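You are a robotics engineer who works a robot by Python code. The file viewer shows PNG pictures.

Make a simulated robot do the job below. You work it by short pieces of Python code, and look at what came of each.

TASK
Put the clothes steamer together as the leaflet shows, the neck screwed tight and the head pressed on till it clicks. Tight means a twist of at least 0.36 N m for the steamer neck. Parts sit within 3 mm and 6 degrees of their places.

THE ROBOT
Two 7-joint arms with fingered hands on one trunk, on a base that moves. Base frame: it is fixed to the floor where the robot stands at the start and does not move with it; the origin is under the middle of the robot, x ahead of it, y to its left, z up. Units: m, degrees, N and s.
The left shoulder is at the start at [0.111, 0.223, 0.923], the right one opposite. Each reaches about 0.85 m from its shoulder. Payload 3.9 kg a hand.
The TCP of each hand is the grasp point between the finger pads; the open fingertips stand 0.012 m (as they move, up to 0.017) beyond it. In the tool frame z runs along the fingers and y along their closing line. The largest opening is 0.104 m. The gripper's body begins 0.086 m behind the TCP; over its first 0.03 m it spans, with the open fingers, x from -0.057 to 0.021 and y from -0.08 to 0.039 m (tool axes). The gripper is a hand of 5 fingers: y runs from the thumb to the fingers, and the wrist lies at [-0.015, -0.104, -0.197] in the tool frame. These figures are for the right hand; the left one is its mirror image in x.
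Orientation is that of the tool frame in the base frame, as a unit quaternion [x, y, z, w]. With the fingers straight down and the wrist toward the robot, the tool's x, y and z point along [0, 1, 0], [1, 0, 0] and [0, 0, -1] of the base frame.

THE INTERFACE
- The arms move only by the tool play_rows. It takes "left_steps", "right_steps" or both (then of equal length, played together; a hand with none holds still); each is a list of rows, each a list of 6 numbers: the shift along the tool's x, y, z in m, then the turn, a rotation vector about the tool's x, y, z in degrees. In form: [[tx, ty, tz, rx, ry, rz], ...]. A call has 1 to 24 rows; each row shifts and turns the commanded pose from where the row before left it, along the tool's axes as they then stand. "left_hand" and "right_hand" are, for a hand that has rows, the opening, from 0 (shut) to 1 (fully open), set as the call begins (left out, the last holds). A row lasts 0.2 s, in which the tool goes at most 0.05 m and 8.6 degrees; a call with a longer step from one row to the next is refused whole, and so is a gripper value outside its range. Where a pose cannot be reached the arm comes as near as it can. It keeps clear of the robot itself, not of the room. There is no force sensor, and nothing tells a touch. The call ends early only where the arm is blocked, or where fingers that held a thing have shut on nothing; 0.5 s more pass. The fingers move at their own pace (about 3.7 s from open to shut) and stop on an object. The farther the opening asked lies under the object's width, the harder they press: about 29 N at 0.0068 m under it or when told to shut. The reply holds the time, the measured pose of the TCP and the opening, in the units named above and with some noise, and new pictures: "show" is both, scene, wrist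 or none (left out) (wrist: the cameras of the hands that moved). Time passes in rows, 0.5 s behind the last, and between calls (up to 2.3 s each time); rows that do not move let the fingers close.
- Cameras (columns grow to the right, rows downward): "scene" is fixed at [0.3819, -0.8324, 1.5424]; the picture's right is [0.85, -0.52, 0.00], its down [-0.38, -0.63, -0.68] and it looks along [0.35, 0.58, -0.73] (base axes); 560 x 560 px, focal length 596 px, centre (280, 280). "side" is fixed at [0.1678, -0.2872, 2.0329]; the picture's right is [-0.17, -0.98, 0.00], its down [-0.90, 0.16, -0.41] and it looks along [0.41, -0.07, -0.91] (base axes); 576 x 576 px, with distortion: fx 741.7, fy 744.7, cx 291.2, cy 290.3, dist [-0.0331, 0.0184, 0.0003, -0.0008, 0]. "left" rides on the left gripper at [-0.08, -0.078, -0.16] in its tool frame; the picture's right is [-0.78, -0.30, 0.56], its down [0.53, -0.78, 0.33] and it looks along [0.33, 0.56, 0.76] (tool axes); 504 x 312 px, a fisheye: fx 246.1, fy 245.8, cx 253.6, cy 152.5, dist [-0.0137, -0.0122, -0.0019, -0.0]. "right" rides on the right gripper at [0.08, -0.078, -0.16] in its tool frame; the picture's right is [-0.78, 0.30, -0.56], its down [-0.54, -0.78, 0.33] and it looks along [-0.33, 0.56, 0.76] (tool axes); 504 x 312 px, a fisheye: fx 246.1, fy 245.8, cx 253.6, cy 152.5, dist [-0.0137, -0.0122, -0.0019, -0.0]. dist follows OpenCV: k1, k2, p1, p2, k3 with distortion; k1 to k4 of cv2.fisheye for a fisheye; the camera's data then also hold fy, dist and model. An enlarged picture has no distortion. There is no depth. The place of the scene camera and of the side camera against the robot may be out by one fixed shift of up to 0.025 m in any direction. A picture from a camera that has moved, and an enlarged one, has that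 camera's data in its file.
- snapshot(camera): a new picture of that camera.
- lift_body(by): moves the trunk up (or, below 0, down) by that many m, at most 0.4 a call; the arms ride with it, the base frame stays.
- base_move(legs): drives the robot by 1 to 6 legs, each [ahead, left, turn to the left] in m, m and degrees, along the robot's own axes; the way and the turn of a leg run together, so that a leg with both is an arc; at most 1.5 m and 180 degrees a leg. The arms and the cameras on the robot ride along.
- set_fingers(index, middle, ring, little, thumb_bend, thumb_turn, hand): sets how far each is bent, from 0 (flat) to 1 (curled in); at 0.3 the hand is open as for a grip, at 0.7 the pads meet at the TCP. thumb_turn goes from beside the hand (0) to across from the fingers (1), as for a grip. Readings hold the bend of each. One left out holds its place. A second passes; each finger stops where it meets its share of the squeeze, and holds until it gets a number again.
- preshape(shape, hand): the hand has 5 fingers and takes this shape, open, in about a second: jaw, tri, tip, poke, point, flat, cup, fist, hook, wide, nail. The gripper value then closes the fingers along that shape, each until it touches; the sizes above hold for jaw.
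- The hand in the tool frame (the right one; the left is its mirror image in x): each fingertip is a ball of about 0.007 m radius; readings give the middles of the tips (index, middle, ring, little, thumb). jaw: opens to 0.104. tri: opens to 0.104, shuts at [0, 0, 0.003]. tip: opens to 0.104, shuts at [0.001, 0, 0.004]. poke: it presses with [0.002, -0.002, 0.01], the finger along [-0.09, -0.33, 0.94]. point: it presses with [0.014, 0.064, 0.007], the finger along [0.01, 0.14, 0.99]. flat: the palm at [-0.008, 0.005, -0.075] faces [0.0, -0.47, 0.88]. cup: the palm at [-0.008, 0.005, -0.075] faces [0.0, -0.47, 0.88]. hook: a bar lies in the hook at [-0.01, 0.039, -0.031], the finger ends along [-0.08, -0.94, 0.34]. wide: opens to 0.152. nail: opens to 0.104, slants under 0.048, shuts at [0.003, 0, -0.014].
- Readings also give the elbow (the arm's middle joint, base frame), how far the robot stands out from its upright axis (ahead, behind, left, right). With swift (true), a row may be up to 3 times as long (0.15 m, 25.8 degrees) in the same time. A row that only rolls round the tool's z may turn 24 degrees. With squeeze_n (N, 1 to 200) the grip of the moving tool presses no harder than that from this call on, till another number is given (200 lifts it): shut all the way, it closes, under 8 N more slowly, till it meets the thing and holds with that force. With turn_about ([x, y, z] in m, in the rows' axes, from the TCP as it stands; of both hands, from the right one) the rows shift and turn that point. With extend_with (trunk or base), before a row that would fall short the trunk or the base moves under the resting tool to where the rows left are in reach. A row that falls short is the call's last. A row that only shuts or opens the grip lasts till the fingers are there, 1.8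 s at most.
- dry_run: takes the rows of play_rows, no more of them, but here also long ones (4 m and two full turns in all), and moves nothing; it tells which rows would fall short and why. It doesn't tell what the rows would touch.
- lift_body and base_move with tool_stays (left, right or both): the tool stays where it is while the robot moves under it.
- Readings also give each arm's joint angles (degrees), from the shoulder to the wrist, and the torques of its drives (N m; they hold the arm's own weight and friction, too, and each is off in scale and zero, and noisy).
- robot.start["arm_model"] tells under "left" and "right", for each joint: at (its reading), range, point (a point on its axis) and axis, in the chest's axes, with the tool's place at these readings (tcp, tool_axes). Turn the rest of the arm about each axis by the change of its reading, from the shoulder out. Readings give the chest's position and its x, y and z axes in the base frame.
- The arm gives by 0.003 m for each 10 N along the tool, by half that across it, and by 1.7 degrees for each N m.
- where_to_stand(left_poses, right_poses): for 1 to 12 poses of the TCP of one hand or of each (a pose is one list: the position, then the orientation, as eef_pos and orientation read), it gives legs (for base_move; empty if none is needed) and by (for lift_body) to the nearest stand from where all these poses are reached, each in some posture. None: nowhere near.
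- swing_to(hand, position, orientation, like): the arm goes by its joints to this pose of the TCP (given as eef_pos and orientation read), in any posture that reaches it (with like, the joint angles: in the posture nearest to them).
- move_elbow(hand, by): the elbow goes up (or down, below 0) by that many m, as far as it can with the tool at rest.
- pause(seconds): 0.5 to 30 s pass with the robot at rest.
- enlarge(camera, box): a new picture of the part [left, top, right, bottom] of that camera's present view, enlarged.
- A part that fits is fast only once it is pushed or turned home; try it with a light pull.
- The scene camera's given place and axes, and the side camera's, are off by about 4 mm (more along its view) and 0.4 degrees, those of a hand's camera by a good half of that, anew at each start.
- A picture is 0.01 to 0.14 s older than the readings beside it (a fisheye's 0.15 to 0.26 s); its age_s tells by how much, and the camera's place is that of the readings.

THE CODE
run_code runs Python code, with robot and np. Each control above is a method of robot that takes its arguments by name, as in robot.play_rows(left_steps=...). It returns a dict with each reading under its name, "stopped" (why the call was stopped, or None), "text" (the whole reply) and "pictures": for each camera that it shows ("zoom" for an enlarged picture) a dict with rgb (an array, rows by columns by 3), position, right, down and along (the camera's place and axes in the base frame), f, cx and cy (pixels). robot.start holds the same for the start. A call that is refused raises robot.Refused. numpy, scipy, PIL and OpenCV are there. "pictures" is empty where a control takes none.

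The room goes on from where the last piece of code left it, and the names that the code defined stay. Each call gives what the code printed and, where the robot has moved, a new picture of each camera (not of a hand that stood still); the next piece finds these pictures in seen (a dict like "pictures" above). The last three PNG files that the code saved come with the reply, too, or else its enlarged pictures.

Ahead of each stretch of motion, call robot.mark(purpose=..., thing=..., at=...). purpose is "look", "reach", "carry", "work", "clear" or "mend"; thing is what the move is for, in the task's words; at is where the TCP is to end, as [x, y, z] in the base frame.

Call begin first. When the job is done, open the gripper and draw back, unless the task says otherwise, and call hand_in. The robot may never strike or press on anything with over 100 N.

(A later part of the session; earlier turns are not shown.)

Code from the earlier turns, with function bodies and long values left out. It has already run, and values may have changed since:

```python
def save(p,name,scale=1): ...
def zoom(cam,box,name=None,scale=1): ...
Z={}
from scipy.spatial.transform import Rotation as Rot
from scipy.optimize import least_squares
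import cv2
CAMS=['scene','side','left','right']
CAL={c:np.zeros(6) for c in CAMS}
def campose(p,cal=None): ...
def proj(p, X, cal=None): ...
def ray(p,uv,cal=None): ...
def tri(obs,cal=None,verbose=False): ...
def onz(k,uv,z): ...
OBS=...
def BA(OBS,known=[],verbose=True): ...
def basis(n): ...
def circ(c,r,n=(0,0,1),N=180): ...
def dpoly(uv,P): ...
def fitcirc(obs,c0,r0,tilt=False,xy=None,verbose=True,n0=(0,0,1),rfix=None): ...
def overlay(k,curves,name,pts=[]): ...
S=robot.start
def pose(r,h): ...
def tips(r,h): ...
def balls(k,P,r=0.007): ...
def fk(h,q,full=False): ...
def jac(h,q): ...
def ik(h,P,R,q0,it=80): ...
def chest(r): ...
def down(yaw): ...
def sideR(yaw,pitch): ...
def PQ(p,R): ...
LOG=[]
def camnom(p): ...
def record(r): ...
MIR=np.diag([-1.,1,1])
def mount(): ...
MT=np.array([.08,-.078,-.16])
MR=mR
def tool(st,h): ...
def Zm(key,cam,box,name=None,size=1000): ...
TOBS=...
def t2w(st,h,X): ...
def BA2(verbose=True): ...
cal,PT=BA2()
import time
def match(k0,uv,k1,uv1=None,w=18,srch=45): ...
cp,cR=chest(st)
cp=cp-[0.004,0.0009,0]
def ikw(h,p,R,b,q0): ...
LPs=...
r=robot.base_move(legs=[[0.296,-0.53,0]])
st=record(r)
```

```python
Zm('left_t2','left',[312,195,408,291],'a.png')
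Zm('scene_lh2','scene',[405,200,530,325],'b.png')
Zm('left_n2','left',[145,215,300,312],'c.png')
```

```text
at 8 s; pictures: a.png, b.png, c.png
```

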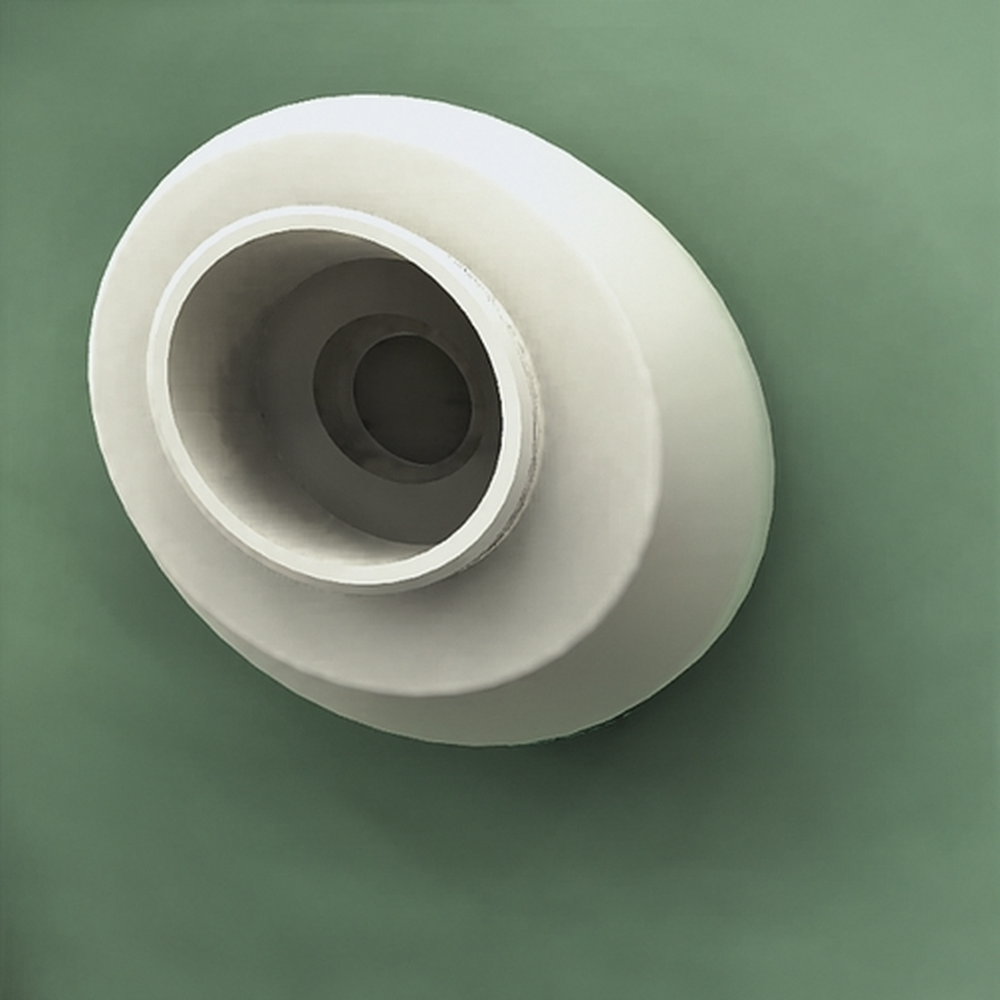

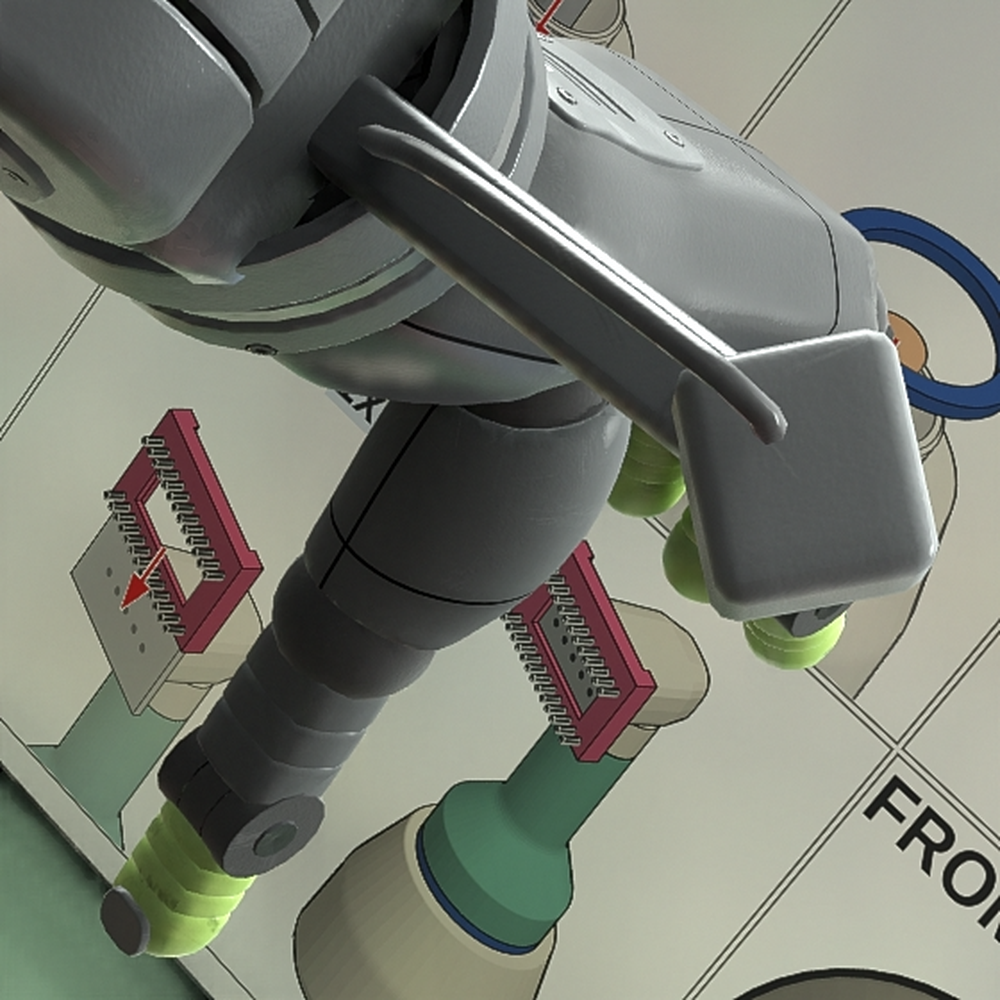

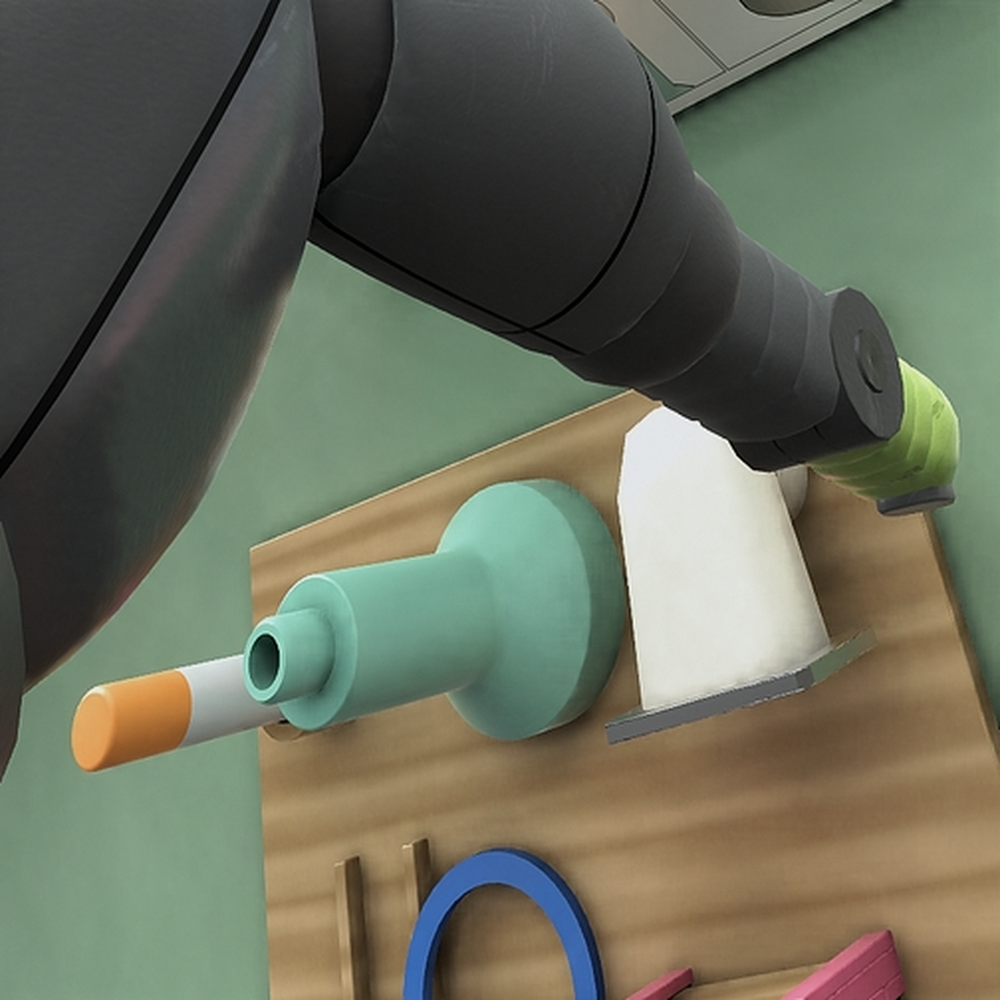

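```python
Zm('right_t2','right',[15,22,62,88],'a.png')
Zm('left_l2','left',[240,85,355,200],'b.png')
Zm('scene_l2','scene',[440,295,560,415],'c.png')
```

```text
at 8 s; pictures: a.png, b.png, c.png
```

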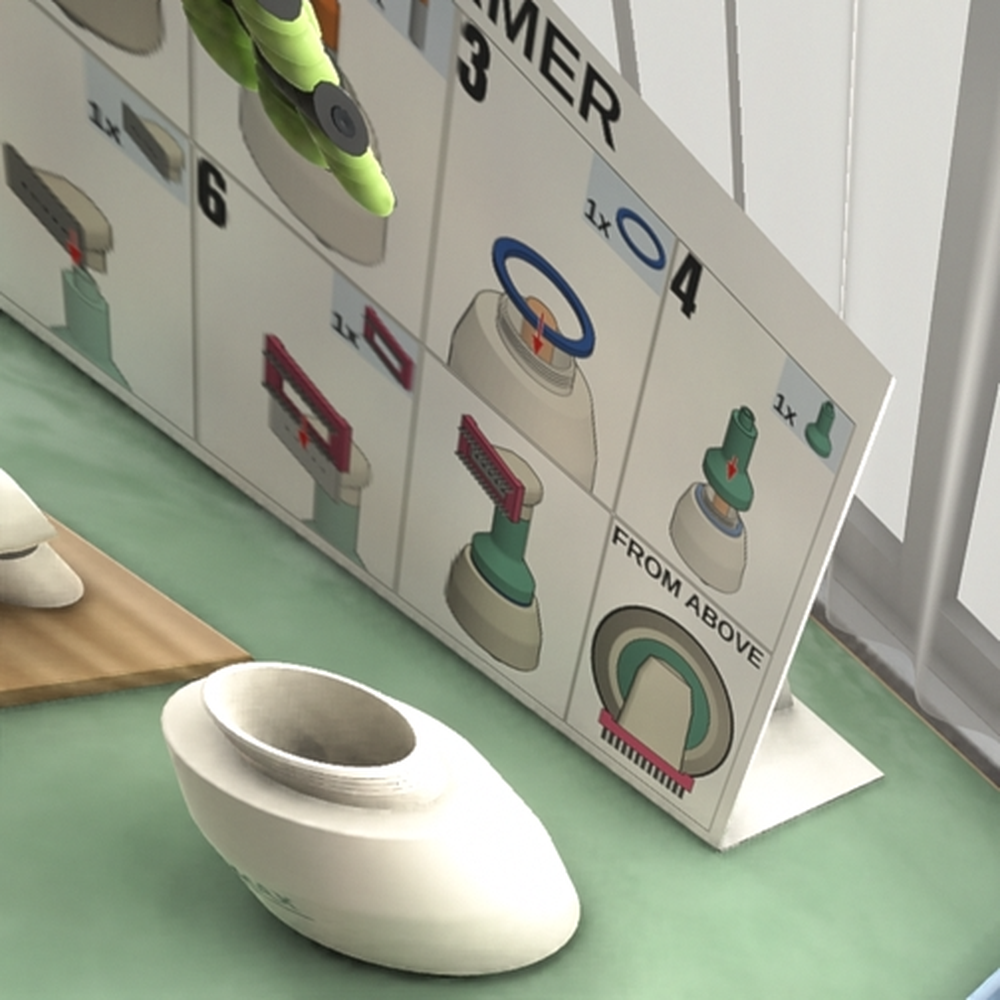

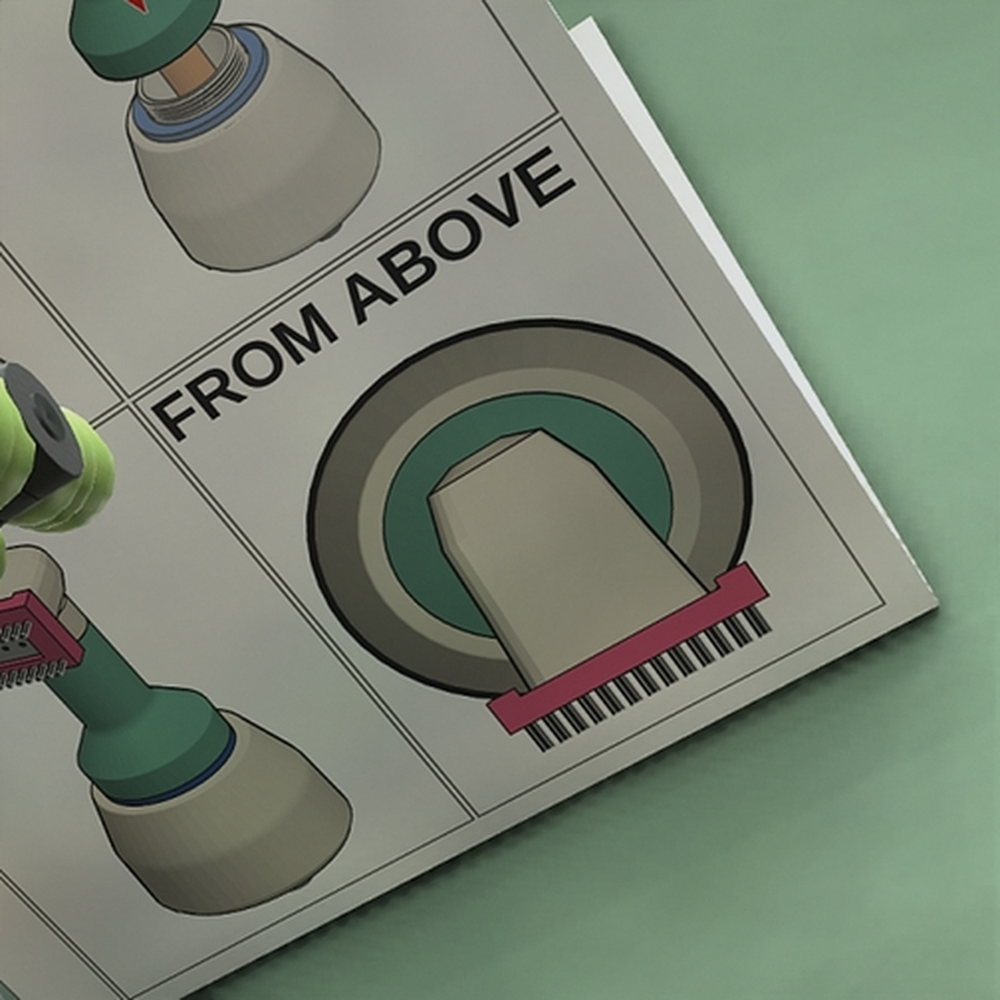

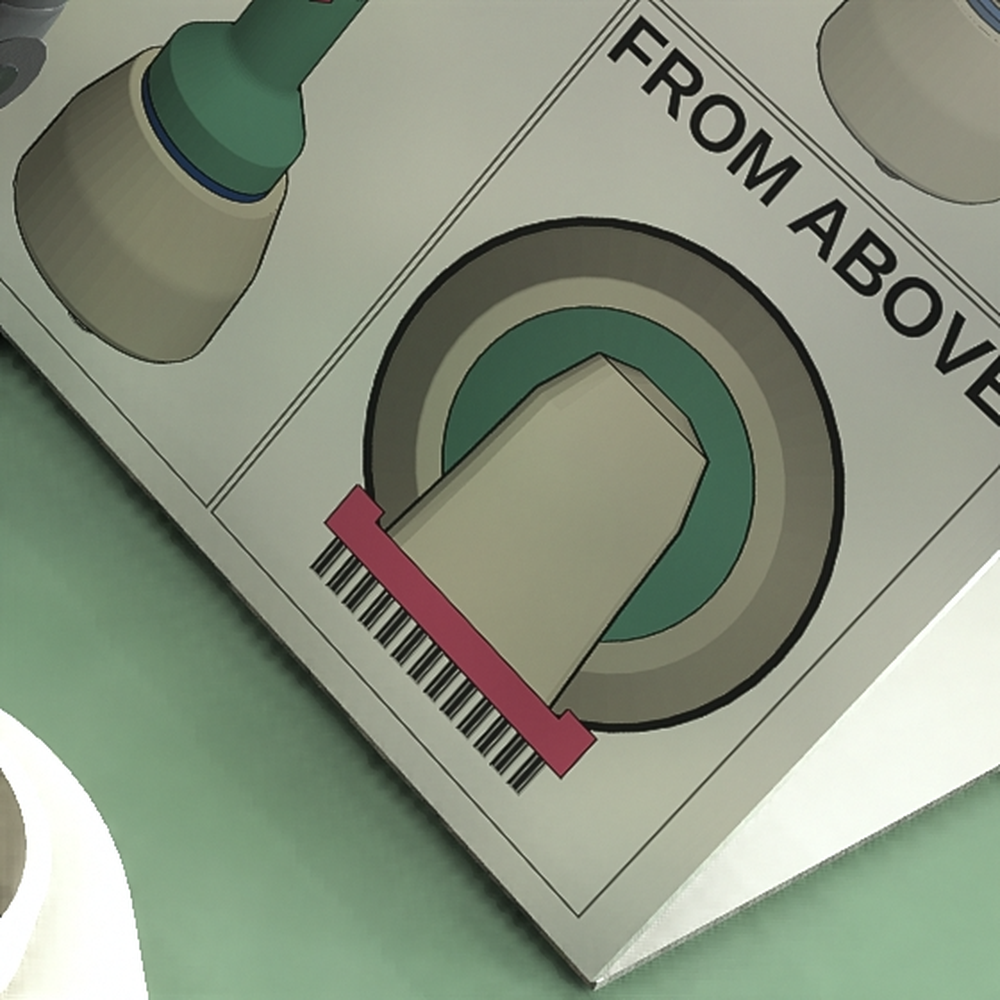

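```python
POSE={}
def prior_pose(si,h):
    st=LOG[si];p,R=tool(st,h);p2,R2=pose(st,h)
    return 0.5*p+0.5*p2,R
def tpose(si,h,PS=None):
    PS=POSE if PS is None else PS
    return PS[(si,h)] if (si,h) in PS else prior_pose(si,h)
def campose(p,cal=None,PS=None):
    cal=CAL if cal is None else cal;c=p['cam']
    if c in('left','right'):
        t,R=tpose(p['st'],c,PS);a,B=(MT,MR) if c=='right' else (MIR@MT,MIR@MR@MIR)
        t=t+R@a;R=R@B
    else: t,R=NOM[c]
    d=cal[c]
    return t+R@d[:3],R@cv2.Rodrigues(d[3:].copy())[0]
NOM={c:camnom(S['pictures'][c]) for c in('scene','side')}
def t2w(si,h,X,PS=None):
    p,R=tpose(si,h,PS);return p+R@(X if h=='right' else MIR@X)
KNOWN=[] # (hand, picture, finger index, uv, sigma mm)
def BA3(verbose=True):
    names=list(OBS);tn=list(TOBS);keys=set()
    ob=[(k,uv,('w',i),.1) for i,n in enumerate(names) for k,uv in OBS[n]]+[(k,uv,('t',len(names)+i,h),.15) for i,n in enumerate(tn) for h,k,uv in TOBS[n]]+[(k,uv,('f',fi,h),sg) for h,k,fi,uv,sg in KNOWN]
    for k,uv,w,sg in ob:
        if Z[k]['cam'] in('left','right'): keys.add((Z[k]['st'],Z[k]['cam']))
        if w[0]!='w': keys.add((Z[k]['st'],w[2]))
    keys=sorted(keys);pri={k:prior_pose(*k) for k in keys};n0=24+6*len(keys)
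    x0=np.concatenate([CAL[c] for c in CAMS]+[np.zeros(6*len(keys))]+[PT[n] if n in PT else tri(OBS[n]) for n in names]+[PT.get(n,np.array([0,0,-.08])) for n in tn])
    def unpack(x):
        PS={k:(pri[k][0]+x[24+6*i:27+6*i],cv2.Rodrigues(x[27+6*i:30+6*i].copy())[0]@pri[k][1]) for i,k in enumerate(keys)}
        return {c:x[6*i:6*i+6] for i,c in enumerate(CAMS)},PS,x[n0:].reshape(-1,3)
    pk=sorted({o[0] for o in ob})
    sp=np.concatenate([[.015]*3+[np.radians(.4)]*3]*2+[[.002]*3+[np.radians(.22)]*3]*2+[[.0008]*3+[np.radians(.06)]*3]*len(keys))
    def res(x,raw=False):
        cal,PS,P=unpack(x);cp={k:campose(Z[k],cal,PS) for k in pk};r=[]
        for k,uv,w,sg in ob:
            p=Z[k]
            if w[0]=='w': X=P[w[1]]
            elif w[0]=='t': X=t2w(p['st'],w[2],P[w[1]],PS)
            else: a,B=PS[(p['st'],w[2])];X=a+B@np.array(LOG[p['st']][w[2]+'_fingertips'][w[1]])
            q=(X-cp[k][0])@cp[k][1];e=(p['f']*q[:2]/q[2]+[p['cx'],p['cy']])*p['s']-uv
            sc=p['f']*p['s']/q[2]/1000*np.linalg.norm(q)/q[2]
            r.append(e/sc if raw else e/np.hypot(1.2,sg*sc))
        return np.array(r) if raw else np.r_[np.ravel(r),x[:n0]/sp]
    s=least_squares(res,x0,x_scale=0.01,max_nfev=10)
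    cal,PS,P=unpack(s.x);sd=np.sqrt(np.diag(np.linalg.inv(s.jac.T@s.jac)))
    CAL.update(cal);POSE.update(PS);PT.update(dict(zip(names+tn,P)))
    for i,c in enumerate(CAMS): print(c,'dt',(NOM[c][1]@cal[c][:3] if c in NOM else cal[c][:3])*1000,'dr',np.degrees(cal[c][3:]))
    if verbose:
        for i,k in enumerate(keys): print(k,np.round(s.x[24+6*i:27+6*i]*1000,1),np.round(np.degrees(s.x[27+6*i:30+6*i]),2))
        e=np.linalg.norm(res(s.x,True),axis=1)
        for i,(n,X) in enumerate(zip(names+tn,P)): print(n,X,'sd',np.round(sd[n0+3*i:n0+3+3*i]*1000,1),np.round([e[j] for j,o in enumerate(ob) if o[2][0]!='f' and o[2][1]==i],1))
        print('tips',np.round([e[j] for j,o in enumerate(ob) if o[2][0]=='f'],1))
OBS['bFL'].append(('left_n2',(249,548)));OBS['neckhole'].append(('left_n2',(265,661)));OBS['railF'].append(('left_n2',(333,863)))
OBS['lf1']=[('left_l2',(886,604)),('scene_l2',(578,916)),('right_t2',(710,830)),('left_d',(504,470))]
OBS['lf2']=[('left_l2',(479,815)),('scene_l2',(213,512)),('right_b',(384,74)),('right_t2',(568,721))]
OBS['lf3']=[('left_l2',(130,400)),('scene_lh2',(899,749)),('right_t2',(613,512)),('left_d',(305,385))]
tc,tr,_=fitcirc({'side_tank':[(384,315),(677,312),(527,184),(535,443)],'scene_tank':[(338,215),(617,258),(455,118),(500,355)]},[.75,-.55,.87],.025)
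def ecen(k,uv,c,r):
    P=proj(Z[k],circ(c,r));return (k,np.array(uv)+proj(Z[k],c)-(P.max(0)+P.min(0))/2)
OBS['mouth']=[ecen(k,uv,tc,tr) for k,uv in [('left_t2',(336,398)),('side_tank',(530.5,313.5)),('scene_tank',(477.5,236.5)),('right_b',(671,382.5)),('right_t2',(312,717))]]
TOBS['sI']+=[('left','scene_lh2',(674,139))];TOBS['sI2']+=[('left','scene_lh2',(567,96))]
for h in('left','right'): TOBS['sI']+=[(h,k+'1',match(k,uv,k+'1')[0]) for hh,k,uv in TOBS['sI'][:4] if hh==h]
KNOWN+=[('left','scene_lh2',0,(795,619),.7),('left','scene_lh2',1,(712,553),1),('left','scene_lh2',4,(175,905),1),('left','left_f',1,(362,254),.7),('left','left_f',2,(287,288),.7),('left','left_f',0,(426,204),.7),('right','right1',1,(605,232),.7),('right','right1',2,(667,262),.7),('right','right1',0,(551,193),.7),('left','scene_lh',0,(853,699),.7),('left','scene_lh',4,(221,874),.7)]
t0=time.time();BA3();print(time.time()-t0)
```

```text
c [ 0.7553 -0.5672  0.8617] r 0.0262 n [0. 0. 1.] rms 0.7
scene dt [-13.1022   1.5876   1.3738] dr [ 0.1974 -0.2466  0.076 ]
side dt [-12.4878  -2.9733   6.4216] dr [ 0.0833 -0.3897 -0.1096]
left dt [-0.4395  2.7644 -0.3467] dr [0.1362 0.0849 0.1916]
right dt [ 0.4215 -0.2391 -3.6742] dr [ 0.1274 -0.1454 -0.0524]
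(0, 'left') [-0.5  0.  -0. ] [ 0.02 -0.02 -0.02]
(0, 'right') [0.6 0.5 0.5] [-0.02 -0.03  0.01]
(1, 'left') [ 0.2 -0.4 -0.4] [0. 0. 0.]
(1, 'right') [-0.3 -0.1  0.3] [ 0. -0. -0.]
(2, 'left') [-0.2 -0.4 -0.4] [-0.03  0.01 -0.01]
(2, 'right') [0.3 0.3 0. ] [0.02 0.02 0.  ]
bFL [ 0.8337 -0.1021  0.7682] sd [0.9 0.8 1. ] [0.2 0.3 0.1 0.5 0.2]
bNL [ 0.6145 -0.089   0.7682] sd [0.8 0.7 1. ] [0.3 0.1 0.2 0.1]
bFR [ 0.8142 -0.4207  0.7677] sd [0.9 0.7 1.2] [0.1 0.6 0.4]
bNR [ 0.5948 -0.4067  0.7677] sd [0.8 0.6 1.1] [0.5 0.3 0.3]
h1 [ 0.7203 -0.3404  0.8064] sd [0.7 0.6 0.9] [0.  0.1 0.1 0.1]
h3 [ 0.7191 -0.3602  0.8063] sd [0.7 0.6 0.9] [0.  0.1 0.1 0.1]
h5 [ 0.7178 -0.38    0.8063] sd [0.7 0.6 0.9] [0.1 0.1 0.1 0.1]
neckhole [ 0.7688 -0.2585  0.8907] sd [0.7 0.6 0.8] [0.1 0.2 0.1 0.1 0.2]
brL [ 0.646  -0.2792  0.8181] sd [0.7 0.6 0.8] [0.4 0.2 0.3 0.2]
brR [ 0.6407 -0.3616  0.8185] sd [0.7 0.6 0.8] [0.1 0.6 0.1 1. ]
maxL [ 0.6913 -0.5438  0.793 ] sd [0.8 0.7 1. ] [0.1 0.1 0.2 0.3]
maxR [ 0.6899 -0.5735  0.7929] sd [0.8 0.7 1. ] [0.1 0.1 0.2]
railF [ 0.716  -0.1439  0.776 ] sd [0.8 0.7 0.9] [0.  0.1 0.1 0.2 0.2]
railN [ 0.6267 -0.1384  0.7759] sd [0.8 0.7 0.9] [0.2 0.1 0.2 0.2]
lf1 [ 0.8986 -0.6045  0.7713] sd [1.  0.8 1.2] [0.1 0.1 0.7 0.7]
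lf2 [ 0.9042 -0.5057  0.7721] sd [1.  0.8 1.2] [0.4 0.2 0.3 0.8]
lf3 [ 0.9702 -0.5083  0.8852] sd [1.  0.7 1.1] [0.  0.1 0.3 0.1]
mouth [ 0.7478 -0.5616  0.8685] sd [0.8 0.6 0.9] [0.1 0.1 0.2 0.2 0.4]
sI [-0.0011 -0.0008 -0.1146] sd [0.4 0.5 0.5] [0.1 0.1 0.  0.1 0.  0.  0.1 0.1 0.1]
sL [-0.0253 -0.0009 -0.1144] sd [0.4 0.5 0.5] [0.1 0.  0.  0.2]
sI2 [-0.001  -0.0256 -0.133 ] sd [0.4 0.5 0.6] [0.1 0.  0.  0. ]
xT [-0.0093  0.0221 -0.0986] sd [0.4 0.5 0.6] [0.1 0.1 0.1]
xS [ 0.0213  0.0089 -0.0841] sd [0.4 0.5 0.5] [0.1 0.1 0.1 0.3 0.2]
tips [0.8 0.3 1.  0.4 0.7 0.3 1.  0.8 0.3 0.4 1.2]
0.753209114074707
at 8 s; pictures: none, as the robot has not moved
```

```python
G={}
def measure(v=True):
    f=lambda n,*a,**k:(print(n,end=' ') if v else None,G.__setitem__(n,fitcirc(*a,verbose=v,**k)))
    f('mouth',{'side_tank':[(384,315),(677,312),(527,184),(535,443)],'scene_tank':[(338,215),(617,258),(455,118),(500,355)],'left_t2':[(167,370),(308,229),(505,430),(365,567)]},PT['mouth'],.025);tc=G['mouth'][0]
    f('shoulder',{'side_tank':[(259,365),(503,135),(530,592),(780,365)],'scene_tank':[(220,265),(420,86),(500,505)],'left_t2':[(425,695),(661,470),(330,133)]},tc,.04)
    f('thread',{'left_t2':[(146,365),(305,205),(365,594),(533,430)],'side_in':[(535,845)]},tc,.03)
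    f('floor',{'side_in':[(385,547),(190,605),(710,728)],'left_t2':[(375,258),(420,544)]},tc-[0,0,.06],.025,xy=tc[:2])
    f('socket',{'side_in':[(385,684),(560,768),(290,715)],'left_t2':[(313,385),(385,313),(415,484)]},tc-[0,0,.06],.015,xy=tc[:2])
    f('socketb',{'left_t2':[(353,390),(405,335),(472,410),(422,464)]},tc-[0,0,.09],.012,xy=tc[:2])
    f('cart',{'side_neck':[(121,398),(178,345),(180,446),(237,392)],'scene_neck':[(235,103),(295,62),(355,103),(295,142)],'left_b':[(181,225),(247,166),(210,250),(274,195)]},[.775,-.15,.87],.01);cc=G['cart'][0]
    f('holder',{'side_neck':[(153,565),(238,636),(325,557)],'scene_neck':[(207,393),(297,451),(387,393)],'left_b':[(260,432),(300,461),(389,380)]},cc-[0,0,.07],.016)
    f('ring',{'side_ring':[(363,490),(580,286),(801,487),(585,692)],'scene_ring':[(271,523),(505,334),(737,515),(505,711)],'left_b':[(628,550),(850,384),(785,654)],'right_a':[(411,495),(462,448)]},[.66,-.21,.77],.04,tilt=True)
    f('ringin',{'side_ring':[(410,490),(580,328),(753,487),(585,647)],'scene_ring':[(322,523),(505,372),(687,515),(505,669)],'left_b':[(666,540),(845,412),(795,623)]},G['ring'][0],.03,tilt=True)
    f('ringbot',{'scene_ring':[(505,727)],'side_ring':[(585,701)],'left_b':[(790,665)]},G['ring'][0],.03,xy=G['ring'][0][:2],rfix=G['ring'][1],n0=G['ring'][2])
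    f('tube',{'side_neck':[(612,345),(710,426),(805,337),(712,257)],'scene_neck':[(460,437),(566,512),(674,442)],'left_c':[(99,495),(140,527),(265,432)]},PT['neckhole'],.02);nc=G['tube'][0]
    f('skirt',{'side_neck':[(568,527),(745,680),(921,520)],'scene_neck':[(357,752),(550,893),(748,755)],'left_c':[(86,745),(160,796),(361,655)],'left_b':[(549,215),(650,283),(887,110)]},nc-[0,0,.08],.036)
    f('hsock',{'scene_head':[(602,660),(535,644),(700,612)],'left_c':[(490,536),(453,515),(525,533)],'right_t2':[(50,608),(83,590)]},[.78,-.365,.768],.018)
measure()
tc=G['mouth'][0]
prof=[(0.850,.046),(0.83,.054),(0.81,.0605),(0.79,.0625),(0.772,.063),(0.766,.060)]
cv=[circ([tc[0],tc[1],z],r) for z,r in prof]
overlay('scene_tank',cv,'a.png');overlay('right_b',cv,'b.png')
print('board bottom',tri([('right_c',(548,988)),('side_b',(965,718))]),tri([('left_b',(459,984)),('right_a',(129,399))]))
```

```text
mouth c [ 0.7478 -0.5617  0.8687] r 0.0259 n [0. 0. 1.] rms 1.0
shoulder c [ 0.7482 -0.5617  0.8498] r 0.0460 n [0. 0. 1.] rms 2.8
thread c [ 0.7481 -0.5614  0.8665] r 0.0301 n [0. 0. 1.] rms 0.0
floor c [ 0.7478 -0.5617  0.8072] r 0.0257 n [0. 0. 1.] rms 2.9
socket c [ 0.7478 -0.5617  0.8038] r 0.0155 n [0. 0. 1.] rms 3.4
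socketb c [ 0.7478 -0.5617  0.7897] r 0.0115 n [0. 0. 1.] rms 3.2
cart c [ 0.7758 -0.1486  0.8724] r 0.0120 n [0. 0. 1.] rms 0.8
holder c [ 0.7759 -0.1484  0.7933] r 0.0188 n [0. 0. 1.] rms 0.8
ring c [ 0.6651 -0.2155  0.7778] r 0.0390 n [-0.0124 -0.109   0.994 ] rms 0.5
ringin c [ 0.6652 -0.2155  0.7778] r 0.0305 n [-0.0201 -0.1152  0.9931] rms 0.6
ringbot c [ 0.6651 -0.2155  0.7734] r 0.0390 n [-0.0124 -0.109   0.994 ] rms 0.9
tube c [ 0.7689 -0.2585  0.8732] r 0.0200 n [0. 0. 1.] rms 0.8
skirt c [ 0.769  -0.2583  0.7877] r 0.0390 n [0. 0. 1.] rms 0.3
hsock c [ 0.778  -0.3636  0.7683] r 0.0192 n [0. 0. 1.] rms 1.1
board bottom [ 0.5948 -0.4073  0.7622] [ 0.6145 -0.0887  0.7608]
at 8 s; pictures: a.png, b.png
```

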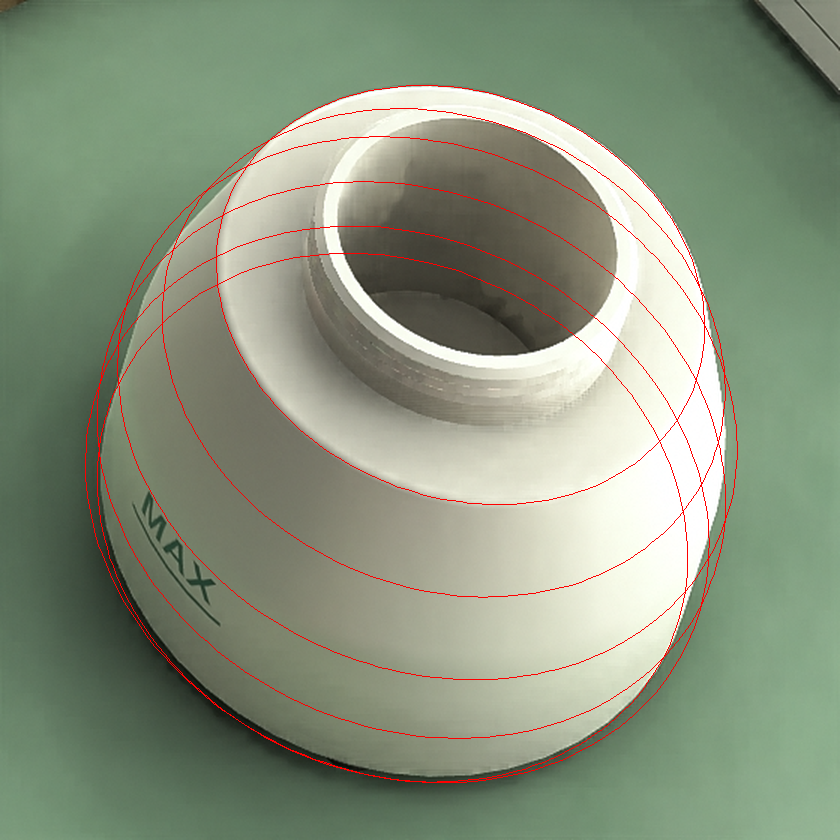

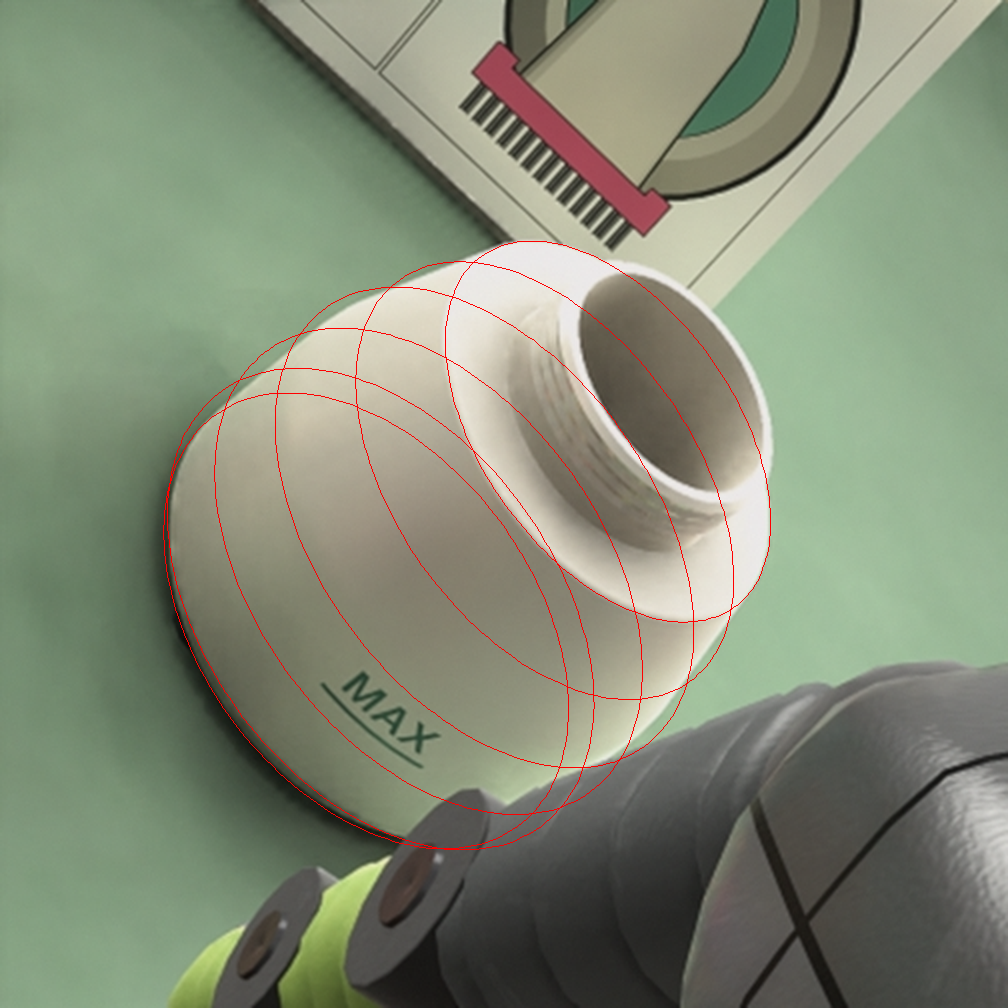

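```python
p0,R0=tpose(0,'left')
for n,o in [('thumbIP',[('left_f',(602,790)),('scene_lh',(229,791))]),('iPIP',[('left_f',(360,147)),('scene_lh',(749,563))]),('iDIP',[('left_f',(423,177)),('scene_lh',(820,659))]),('mPIP',[('scene_lh',(811,460)),('side_lh',(472,140))]),('mDIP',[('scene_lh',(855,592)),('side_lh',(522,187))])]:
    print(n,R0.T@(tri(o)-p0))
from scipy.interpolate import PchipInterpolator
from scipy.spatial.transform import Slerp
CMD={h:tpose(2,h) for h in('left','right')}
print(CMD)
def path(h,wps,n,ease=True,start=None):
    W=[CMD[h] if start is None else start]+[(np.array(p,float),R) for p,R in wps]
    P=np.array([w[0] for w in W]);RR=Rot.from_matrix([w[1] for w in W])
    d=np.hypot(np.linalg.norm(np.diff(P,axis=0),axis=1),0.3*(RR[:-1].inv()*RR[1:]).magnitude())+1e-9
    s=np.r_[0,np.cumsum(d)]/d.sum();s[-1]=1
    t=(np.arange(n)+.5)/n
    v=np.minimum(1,np.minimum(t/0.2,(1-t)/0.3)) if ease else np.ones(n)
    u=np.clip(np.cumsum(v)/v.sum(),0,1)
    return list(zip(PchipInterpolator(s,P)(u),Slerp(s,RR)(u).as_matrix()))
def rows(h,poses):
    p,R=CMD[h];o=[]
    for q,Q in poses:
        o.append([float(x) for x in np.r_[R.T@(q-p),np.degrees(Rot.from_matrix(R.T@Q).as_rotvec())]]);p,R=q,Q
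    return o
def dry(**ps):
    kw={h+'_steps':rows(h,P) for h,P in ps.items()}
    for k,v in kw.items(): v=np.array(v);print(k,len(v),'max step',np.linalg.norm(v[:,:3],axis=1).max().round(4),np.linalg.norm(v[:,3:],axis=1).max().round(2))
    print(robot.dry_run(**kw)['text'])
def report(hs=('left','right')):
    st=LOG[-1]
    for h in hs:
        p,R=prior_pose(len(LOG)-1,h)
        print(h,'pos',p,'err mm',np.round(1000*(p-CMD[h][0]),1),'deg',np.round(np.degrees(Rot.from_matrix(R@CMD[h][1].T).as_rotvec()),2),'gap',st[h+'_finger_gap'],'bend',st[h+'_bend'])
        print('   q',st[h+'_joint angles'],'tau',st[h+'_joint torques']);print('   tips',st[h+'_fingertips'])
def go(left=None,right=None,lh=None,rh=None,quiet=False,**kw):
    for h,P,g in(('left',left,lh),('right',right,rh)):
        if P is not None:
            kw[h+'_steps']=rows(h,P)
            if g is not None: kw[h+'_hand']=float(g)
    r=robot.play_rows(**kw);record(r)
    hs=[h for h,P in(('left',left),('right',right)) if P is not None]
    for h,P in(('left',left),('right',right)):
        if P is not None: CMD[h]=P[-1]
    extra=[l for l in r['text'].split('\n') if not l.startswith(('left_','right_','time_s','trunk travel','robot x','stands out','chest axes'))]
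    if r['stopped'] or not quiet: print('t',r['time_s'],'stopped:',r['stopped'],extra);report(hs)
    return r
def hold(h,n=1): return [CMD[h]]*n
cc=G['cart'][0]
RL=down(-30);RR_=sideR(70,15)
TG=np.array([tc[0],tc[1],0.826])
PL=path('left',[([.785,-.27,.975],down(-20)),([cc[0],cc[1],.895],RL)],20)
PR=path('right',[(TG-0.085*RR_[:,2],RR_)],20)
dry(left=PL,right=PR)
```

```text
thumbIP [-0.0094 -0.0543 -0.0179]
iPIP [-0.0161  0.0426 -0.0355]
iDIP [-0.0136  0.0515 -0.011 ]
mPIP [ 0.0022  0.0622 -0.0409]
mDIP [ 0.0036  0.0654 -0.0117]
{'left': (array([ 0.7992, -0.5392,  1.0186]), array([[-0.0011,  1.    , -0.0013],
       [ 1.    ,  0.0011,  0.0016],
       [ 0.0016, -0.0013, -1.    ]])), 'right': (array([ 0.6394, -0.9826,  1.0438]), array([[-0.004 ,  1.    , -0.003 ],
       [ 1.    ,  0.004 ,  0.0006],
       [ 0.0006, -0.003 , -1.    ]]))}
left_steps 20 max step 0.0288 2.05
right_steps 20 max step 0.0269 5.15
every row is in reach
left fingertips at the last pose, as now bent (base frame): [[0.823, -0.181, 0.893], [0.832, -0.167, 0.892], [0.842, -0.153, 0.896], [0.846, -0.138, 0.915], [0.724, -0.117, 0.894]]
right fingertips at the last pose, as now bent (base frame): [[0.776, -0.653, 0.855], [0.776, -0.657, 0.839], [0.773, -0.665, 0.823], [0.764, -0.685, 0.814], [0.665, -0.616, 0.85]]
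at 8 s; pictures: scene, side
```

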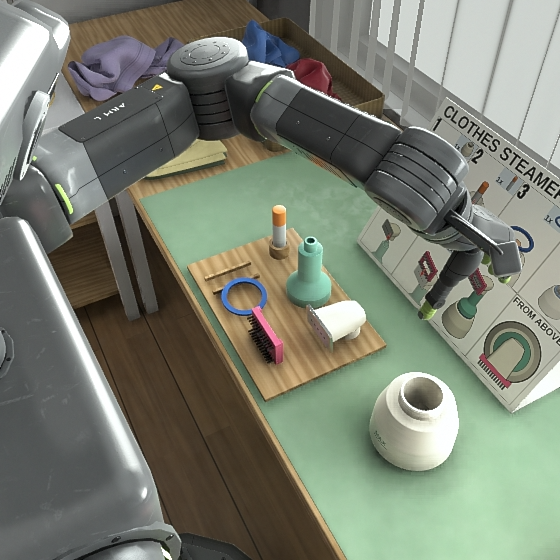

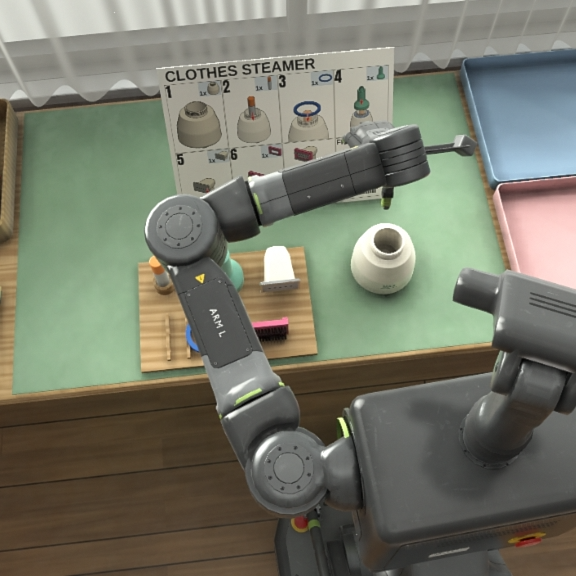

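```python
robot.mark(purpose='reach',thing='cartridge (left hand) and tank (right hand)',at=[float(cc[0]),float(cc[1]),0.895])
r=robot.preshape(shape='tri',hand='left');record(r)
r=robot.preshape(shape='wide',hand='right');record(r)
for h in('left','right'):
    ps=[prior_pose(i,h) for i in(2,3,4)]
    CMD[h]=(np.mean([p[0] for p in ps],0),Rot.from_matrix([p[1] for p in ps]).mean().as_matrix())
report()
PL=path('left',[([.785,-.27,.975],down(-20)),([cc[0],cc[1],.895],RL)],18)
PR=path('right',[(TG-0.085*RR_[:,2],RR_)],18)
r=go(PL,PR,lh=0.45)
```

```text
left pos [ 0.7994 -0.5388  1.019 ] err mm [-0. -0.  0.] deg [-0.  0. -0.] gap 0.102 bend [0.31, 0.3, 0.95, 0.96, 0.3, 0.97]
   q [97.7, 17.8, -83.8, 100.4, 59.0, -91.3, 80.5] tau [15.37, 0.12, 7.01, -0.72, -0.86, 0.17, 0.04]
   tips [[-0.0087, 0.058, 0.0033], [0.0087, 0.0587, 0.0038], [0.0254, -0.0079, -0.0546], [0.0361, -0.0082, -0.0624], [-0.0001, -0.0597, 0.0024]]
right pos [ 0.6391 -0.9828  1.0437] err mm [ 0.  0. -0.] deg [0.01 0.   0.01] gap 0.1488 bend [0.15, 0.18, 0.16, 0.07, 0.0, 1.0]
   q [56.8, 113.0, -45.6, 123.5, 95.3, -55.7, 19.4] tau [2.47, 7.68, 6.35, -1.1, -0.31, 0.81, 0.01]
   tips [[0.0056, 0.0822, -0.0125], [-0.011, 0.0801, -0.0109], [-0.0279, 0.0787, -0.0133], [-0.0439, 0.0717, -0.0318], [-0.0014, -0.0837, -0.0142]]
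t 14.1 stopped: None ["left joints allow a turn about the tool's z of: [160.0, -170.0]", "right joints allow a turn about the tool's z of: [190.0, -10.0]", 'chest position: [0.282, -0.5304, 1.1548]']
left pos [ 0.7751 -0.1471  0.8949] err mm [-0.7  1.5 -0.1] deg [ 0.02  0.34 -0.04] gap 0.0459 bend [0.52, 0.52, 0.95, 0.96, 0.52, 1.0]
   q [77.5, 78.0, -82.3, 99.6, 92.6, -46.7, -11.5] tau [9.68, 3.33, 7.75, 0.1, 0.09, 0.57, 0.02]
   tips [[-0.0087, 0.0305, 0.0032], [0.0076, 0.0299, 0.0036], [0.025, -0.0068, -0.0558], [0.0358, -0.0085, -0.0613], [-0.0002, -0.032, 0.0027]]
right pos [ 0.7219 -0.6375  0.8505] err mm [2.2 1.4 2.5] deg [-0.01 -0.11 -0.1 ] gap 0.152 bend [0.14, 0.16, 0.13, 0.0, 0.0, 1.0]
   q [12.0, 54.5, -49.9, 118.8, -43.3, -20.4, 168.4] tau [6.83, 7.01, 4.72, 6.0, -0.56, 0.01, -0.12]
   tips [[0.0062, 0.0824, -0.0137], [-0.0104, 0.0829, -0.0139], [-0.0285, 0.0841, -0.0171], [-0.046, 0.0777, -0.038], [-0.0004, -0.0834, -0.0147]]
at 14 s; pictures: scene, right, left, side
```

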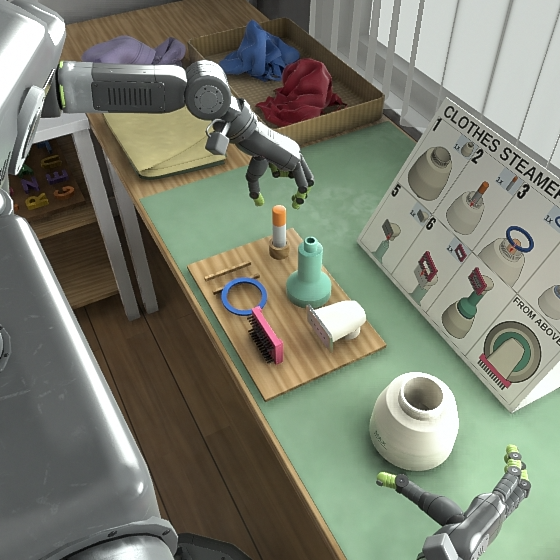

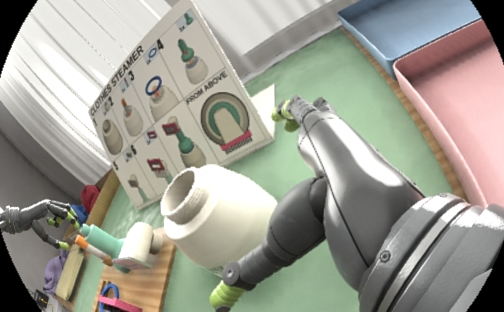

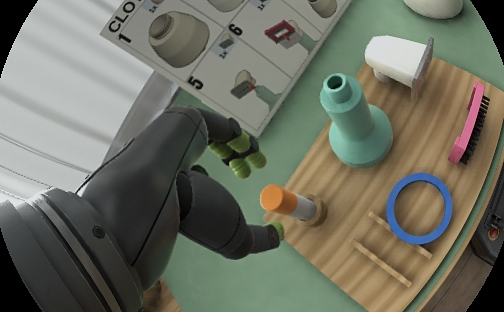

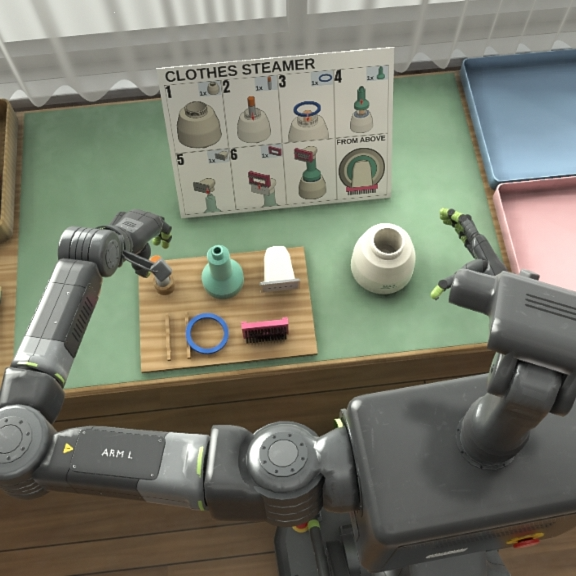

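```python
def rawproj(cam,X,si=None):
    si=len(LOG)-1 if si is None else si
    p=S['pictures'][cam];t,R=campose({'cam':cam,'st':si});q=(np.atleast_2d(X)-t)@R
    if cam in('left','right'):
        rr=np.hypot(q[:,0],q[:,1]);th=np.arctan2(rr,q[:,2]);k=p['dist'];td=th*(1+k[0]*th**2+k[1]*th**4+k[2]*th**6)
        xy=q[:,:2]*(td/rr)[:,None]
    else:
        xy=q[:,:2]/q[:,2:]
        if cam=='side': r2=(xy**2).sum(1,keepdims=True);xy=xy*(1-0.0331*r2+0.0184*r2**2)
    return xy*[p['f'],p.get('fy',p['f'])]+[p['cx'],p['cy']]
def look(cam,X,rad,name=None,tag='',size=1000):
    si=len(LOG)-1;t,R=campose({'cam':cam,'st':si});X=np.array(X,float)
    P=rawproj(cam,circ(X,rad,X-t,24));H,W=S['pictures'][cam]['rgb'].shape[:2]
    lo=np.clip(P.min(0),0,[W-12,H-12]);hi=np.clip(P.max(0),12,[W,H])
    key='%s_%d%s'%(cam,si,tag);Zm(key,cam,[round(lo[0]),round(lo[1]),round(hi[0]),round(hi[1])],name,size);print(key,end=' ');return key
def tipsw(h,si=None):
    si=len(LOG)-1 if si is None else si
    p,R=tpose(si,h);return p+np.array(LOG[si][h+'_fingertips'])@R.T
def marks(h): return [t2w(len(LOG)-1,h,PT[n]) for n in TOBS]
WP=lambda:[PT[n] for n in OBS]
k=look('scene',cc+[0,0,.075],.1);overlay(k,balls(k,tipsw('left'))+[circ(cc,.012)],'a.png',marks('left'))
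k=look('left',cc+[-.01,-.045,-.02],.075);overlay(k,balls(k,tipsw('left'))+[circ(cc,.012)],'b.png',WP())
k=look('right',tc,.08);overlay(k,balls(k,tipsw('right'))+[circ(tc,.026)],'c.png',WP())
```

```text
scene_5 left_5 right_5
at 14 s; pictures: a.png, b.png, c.png
```

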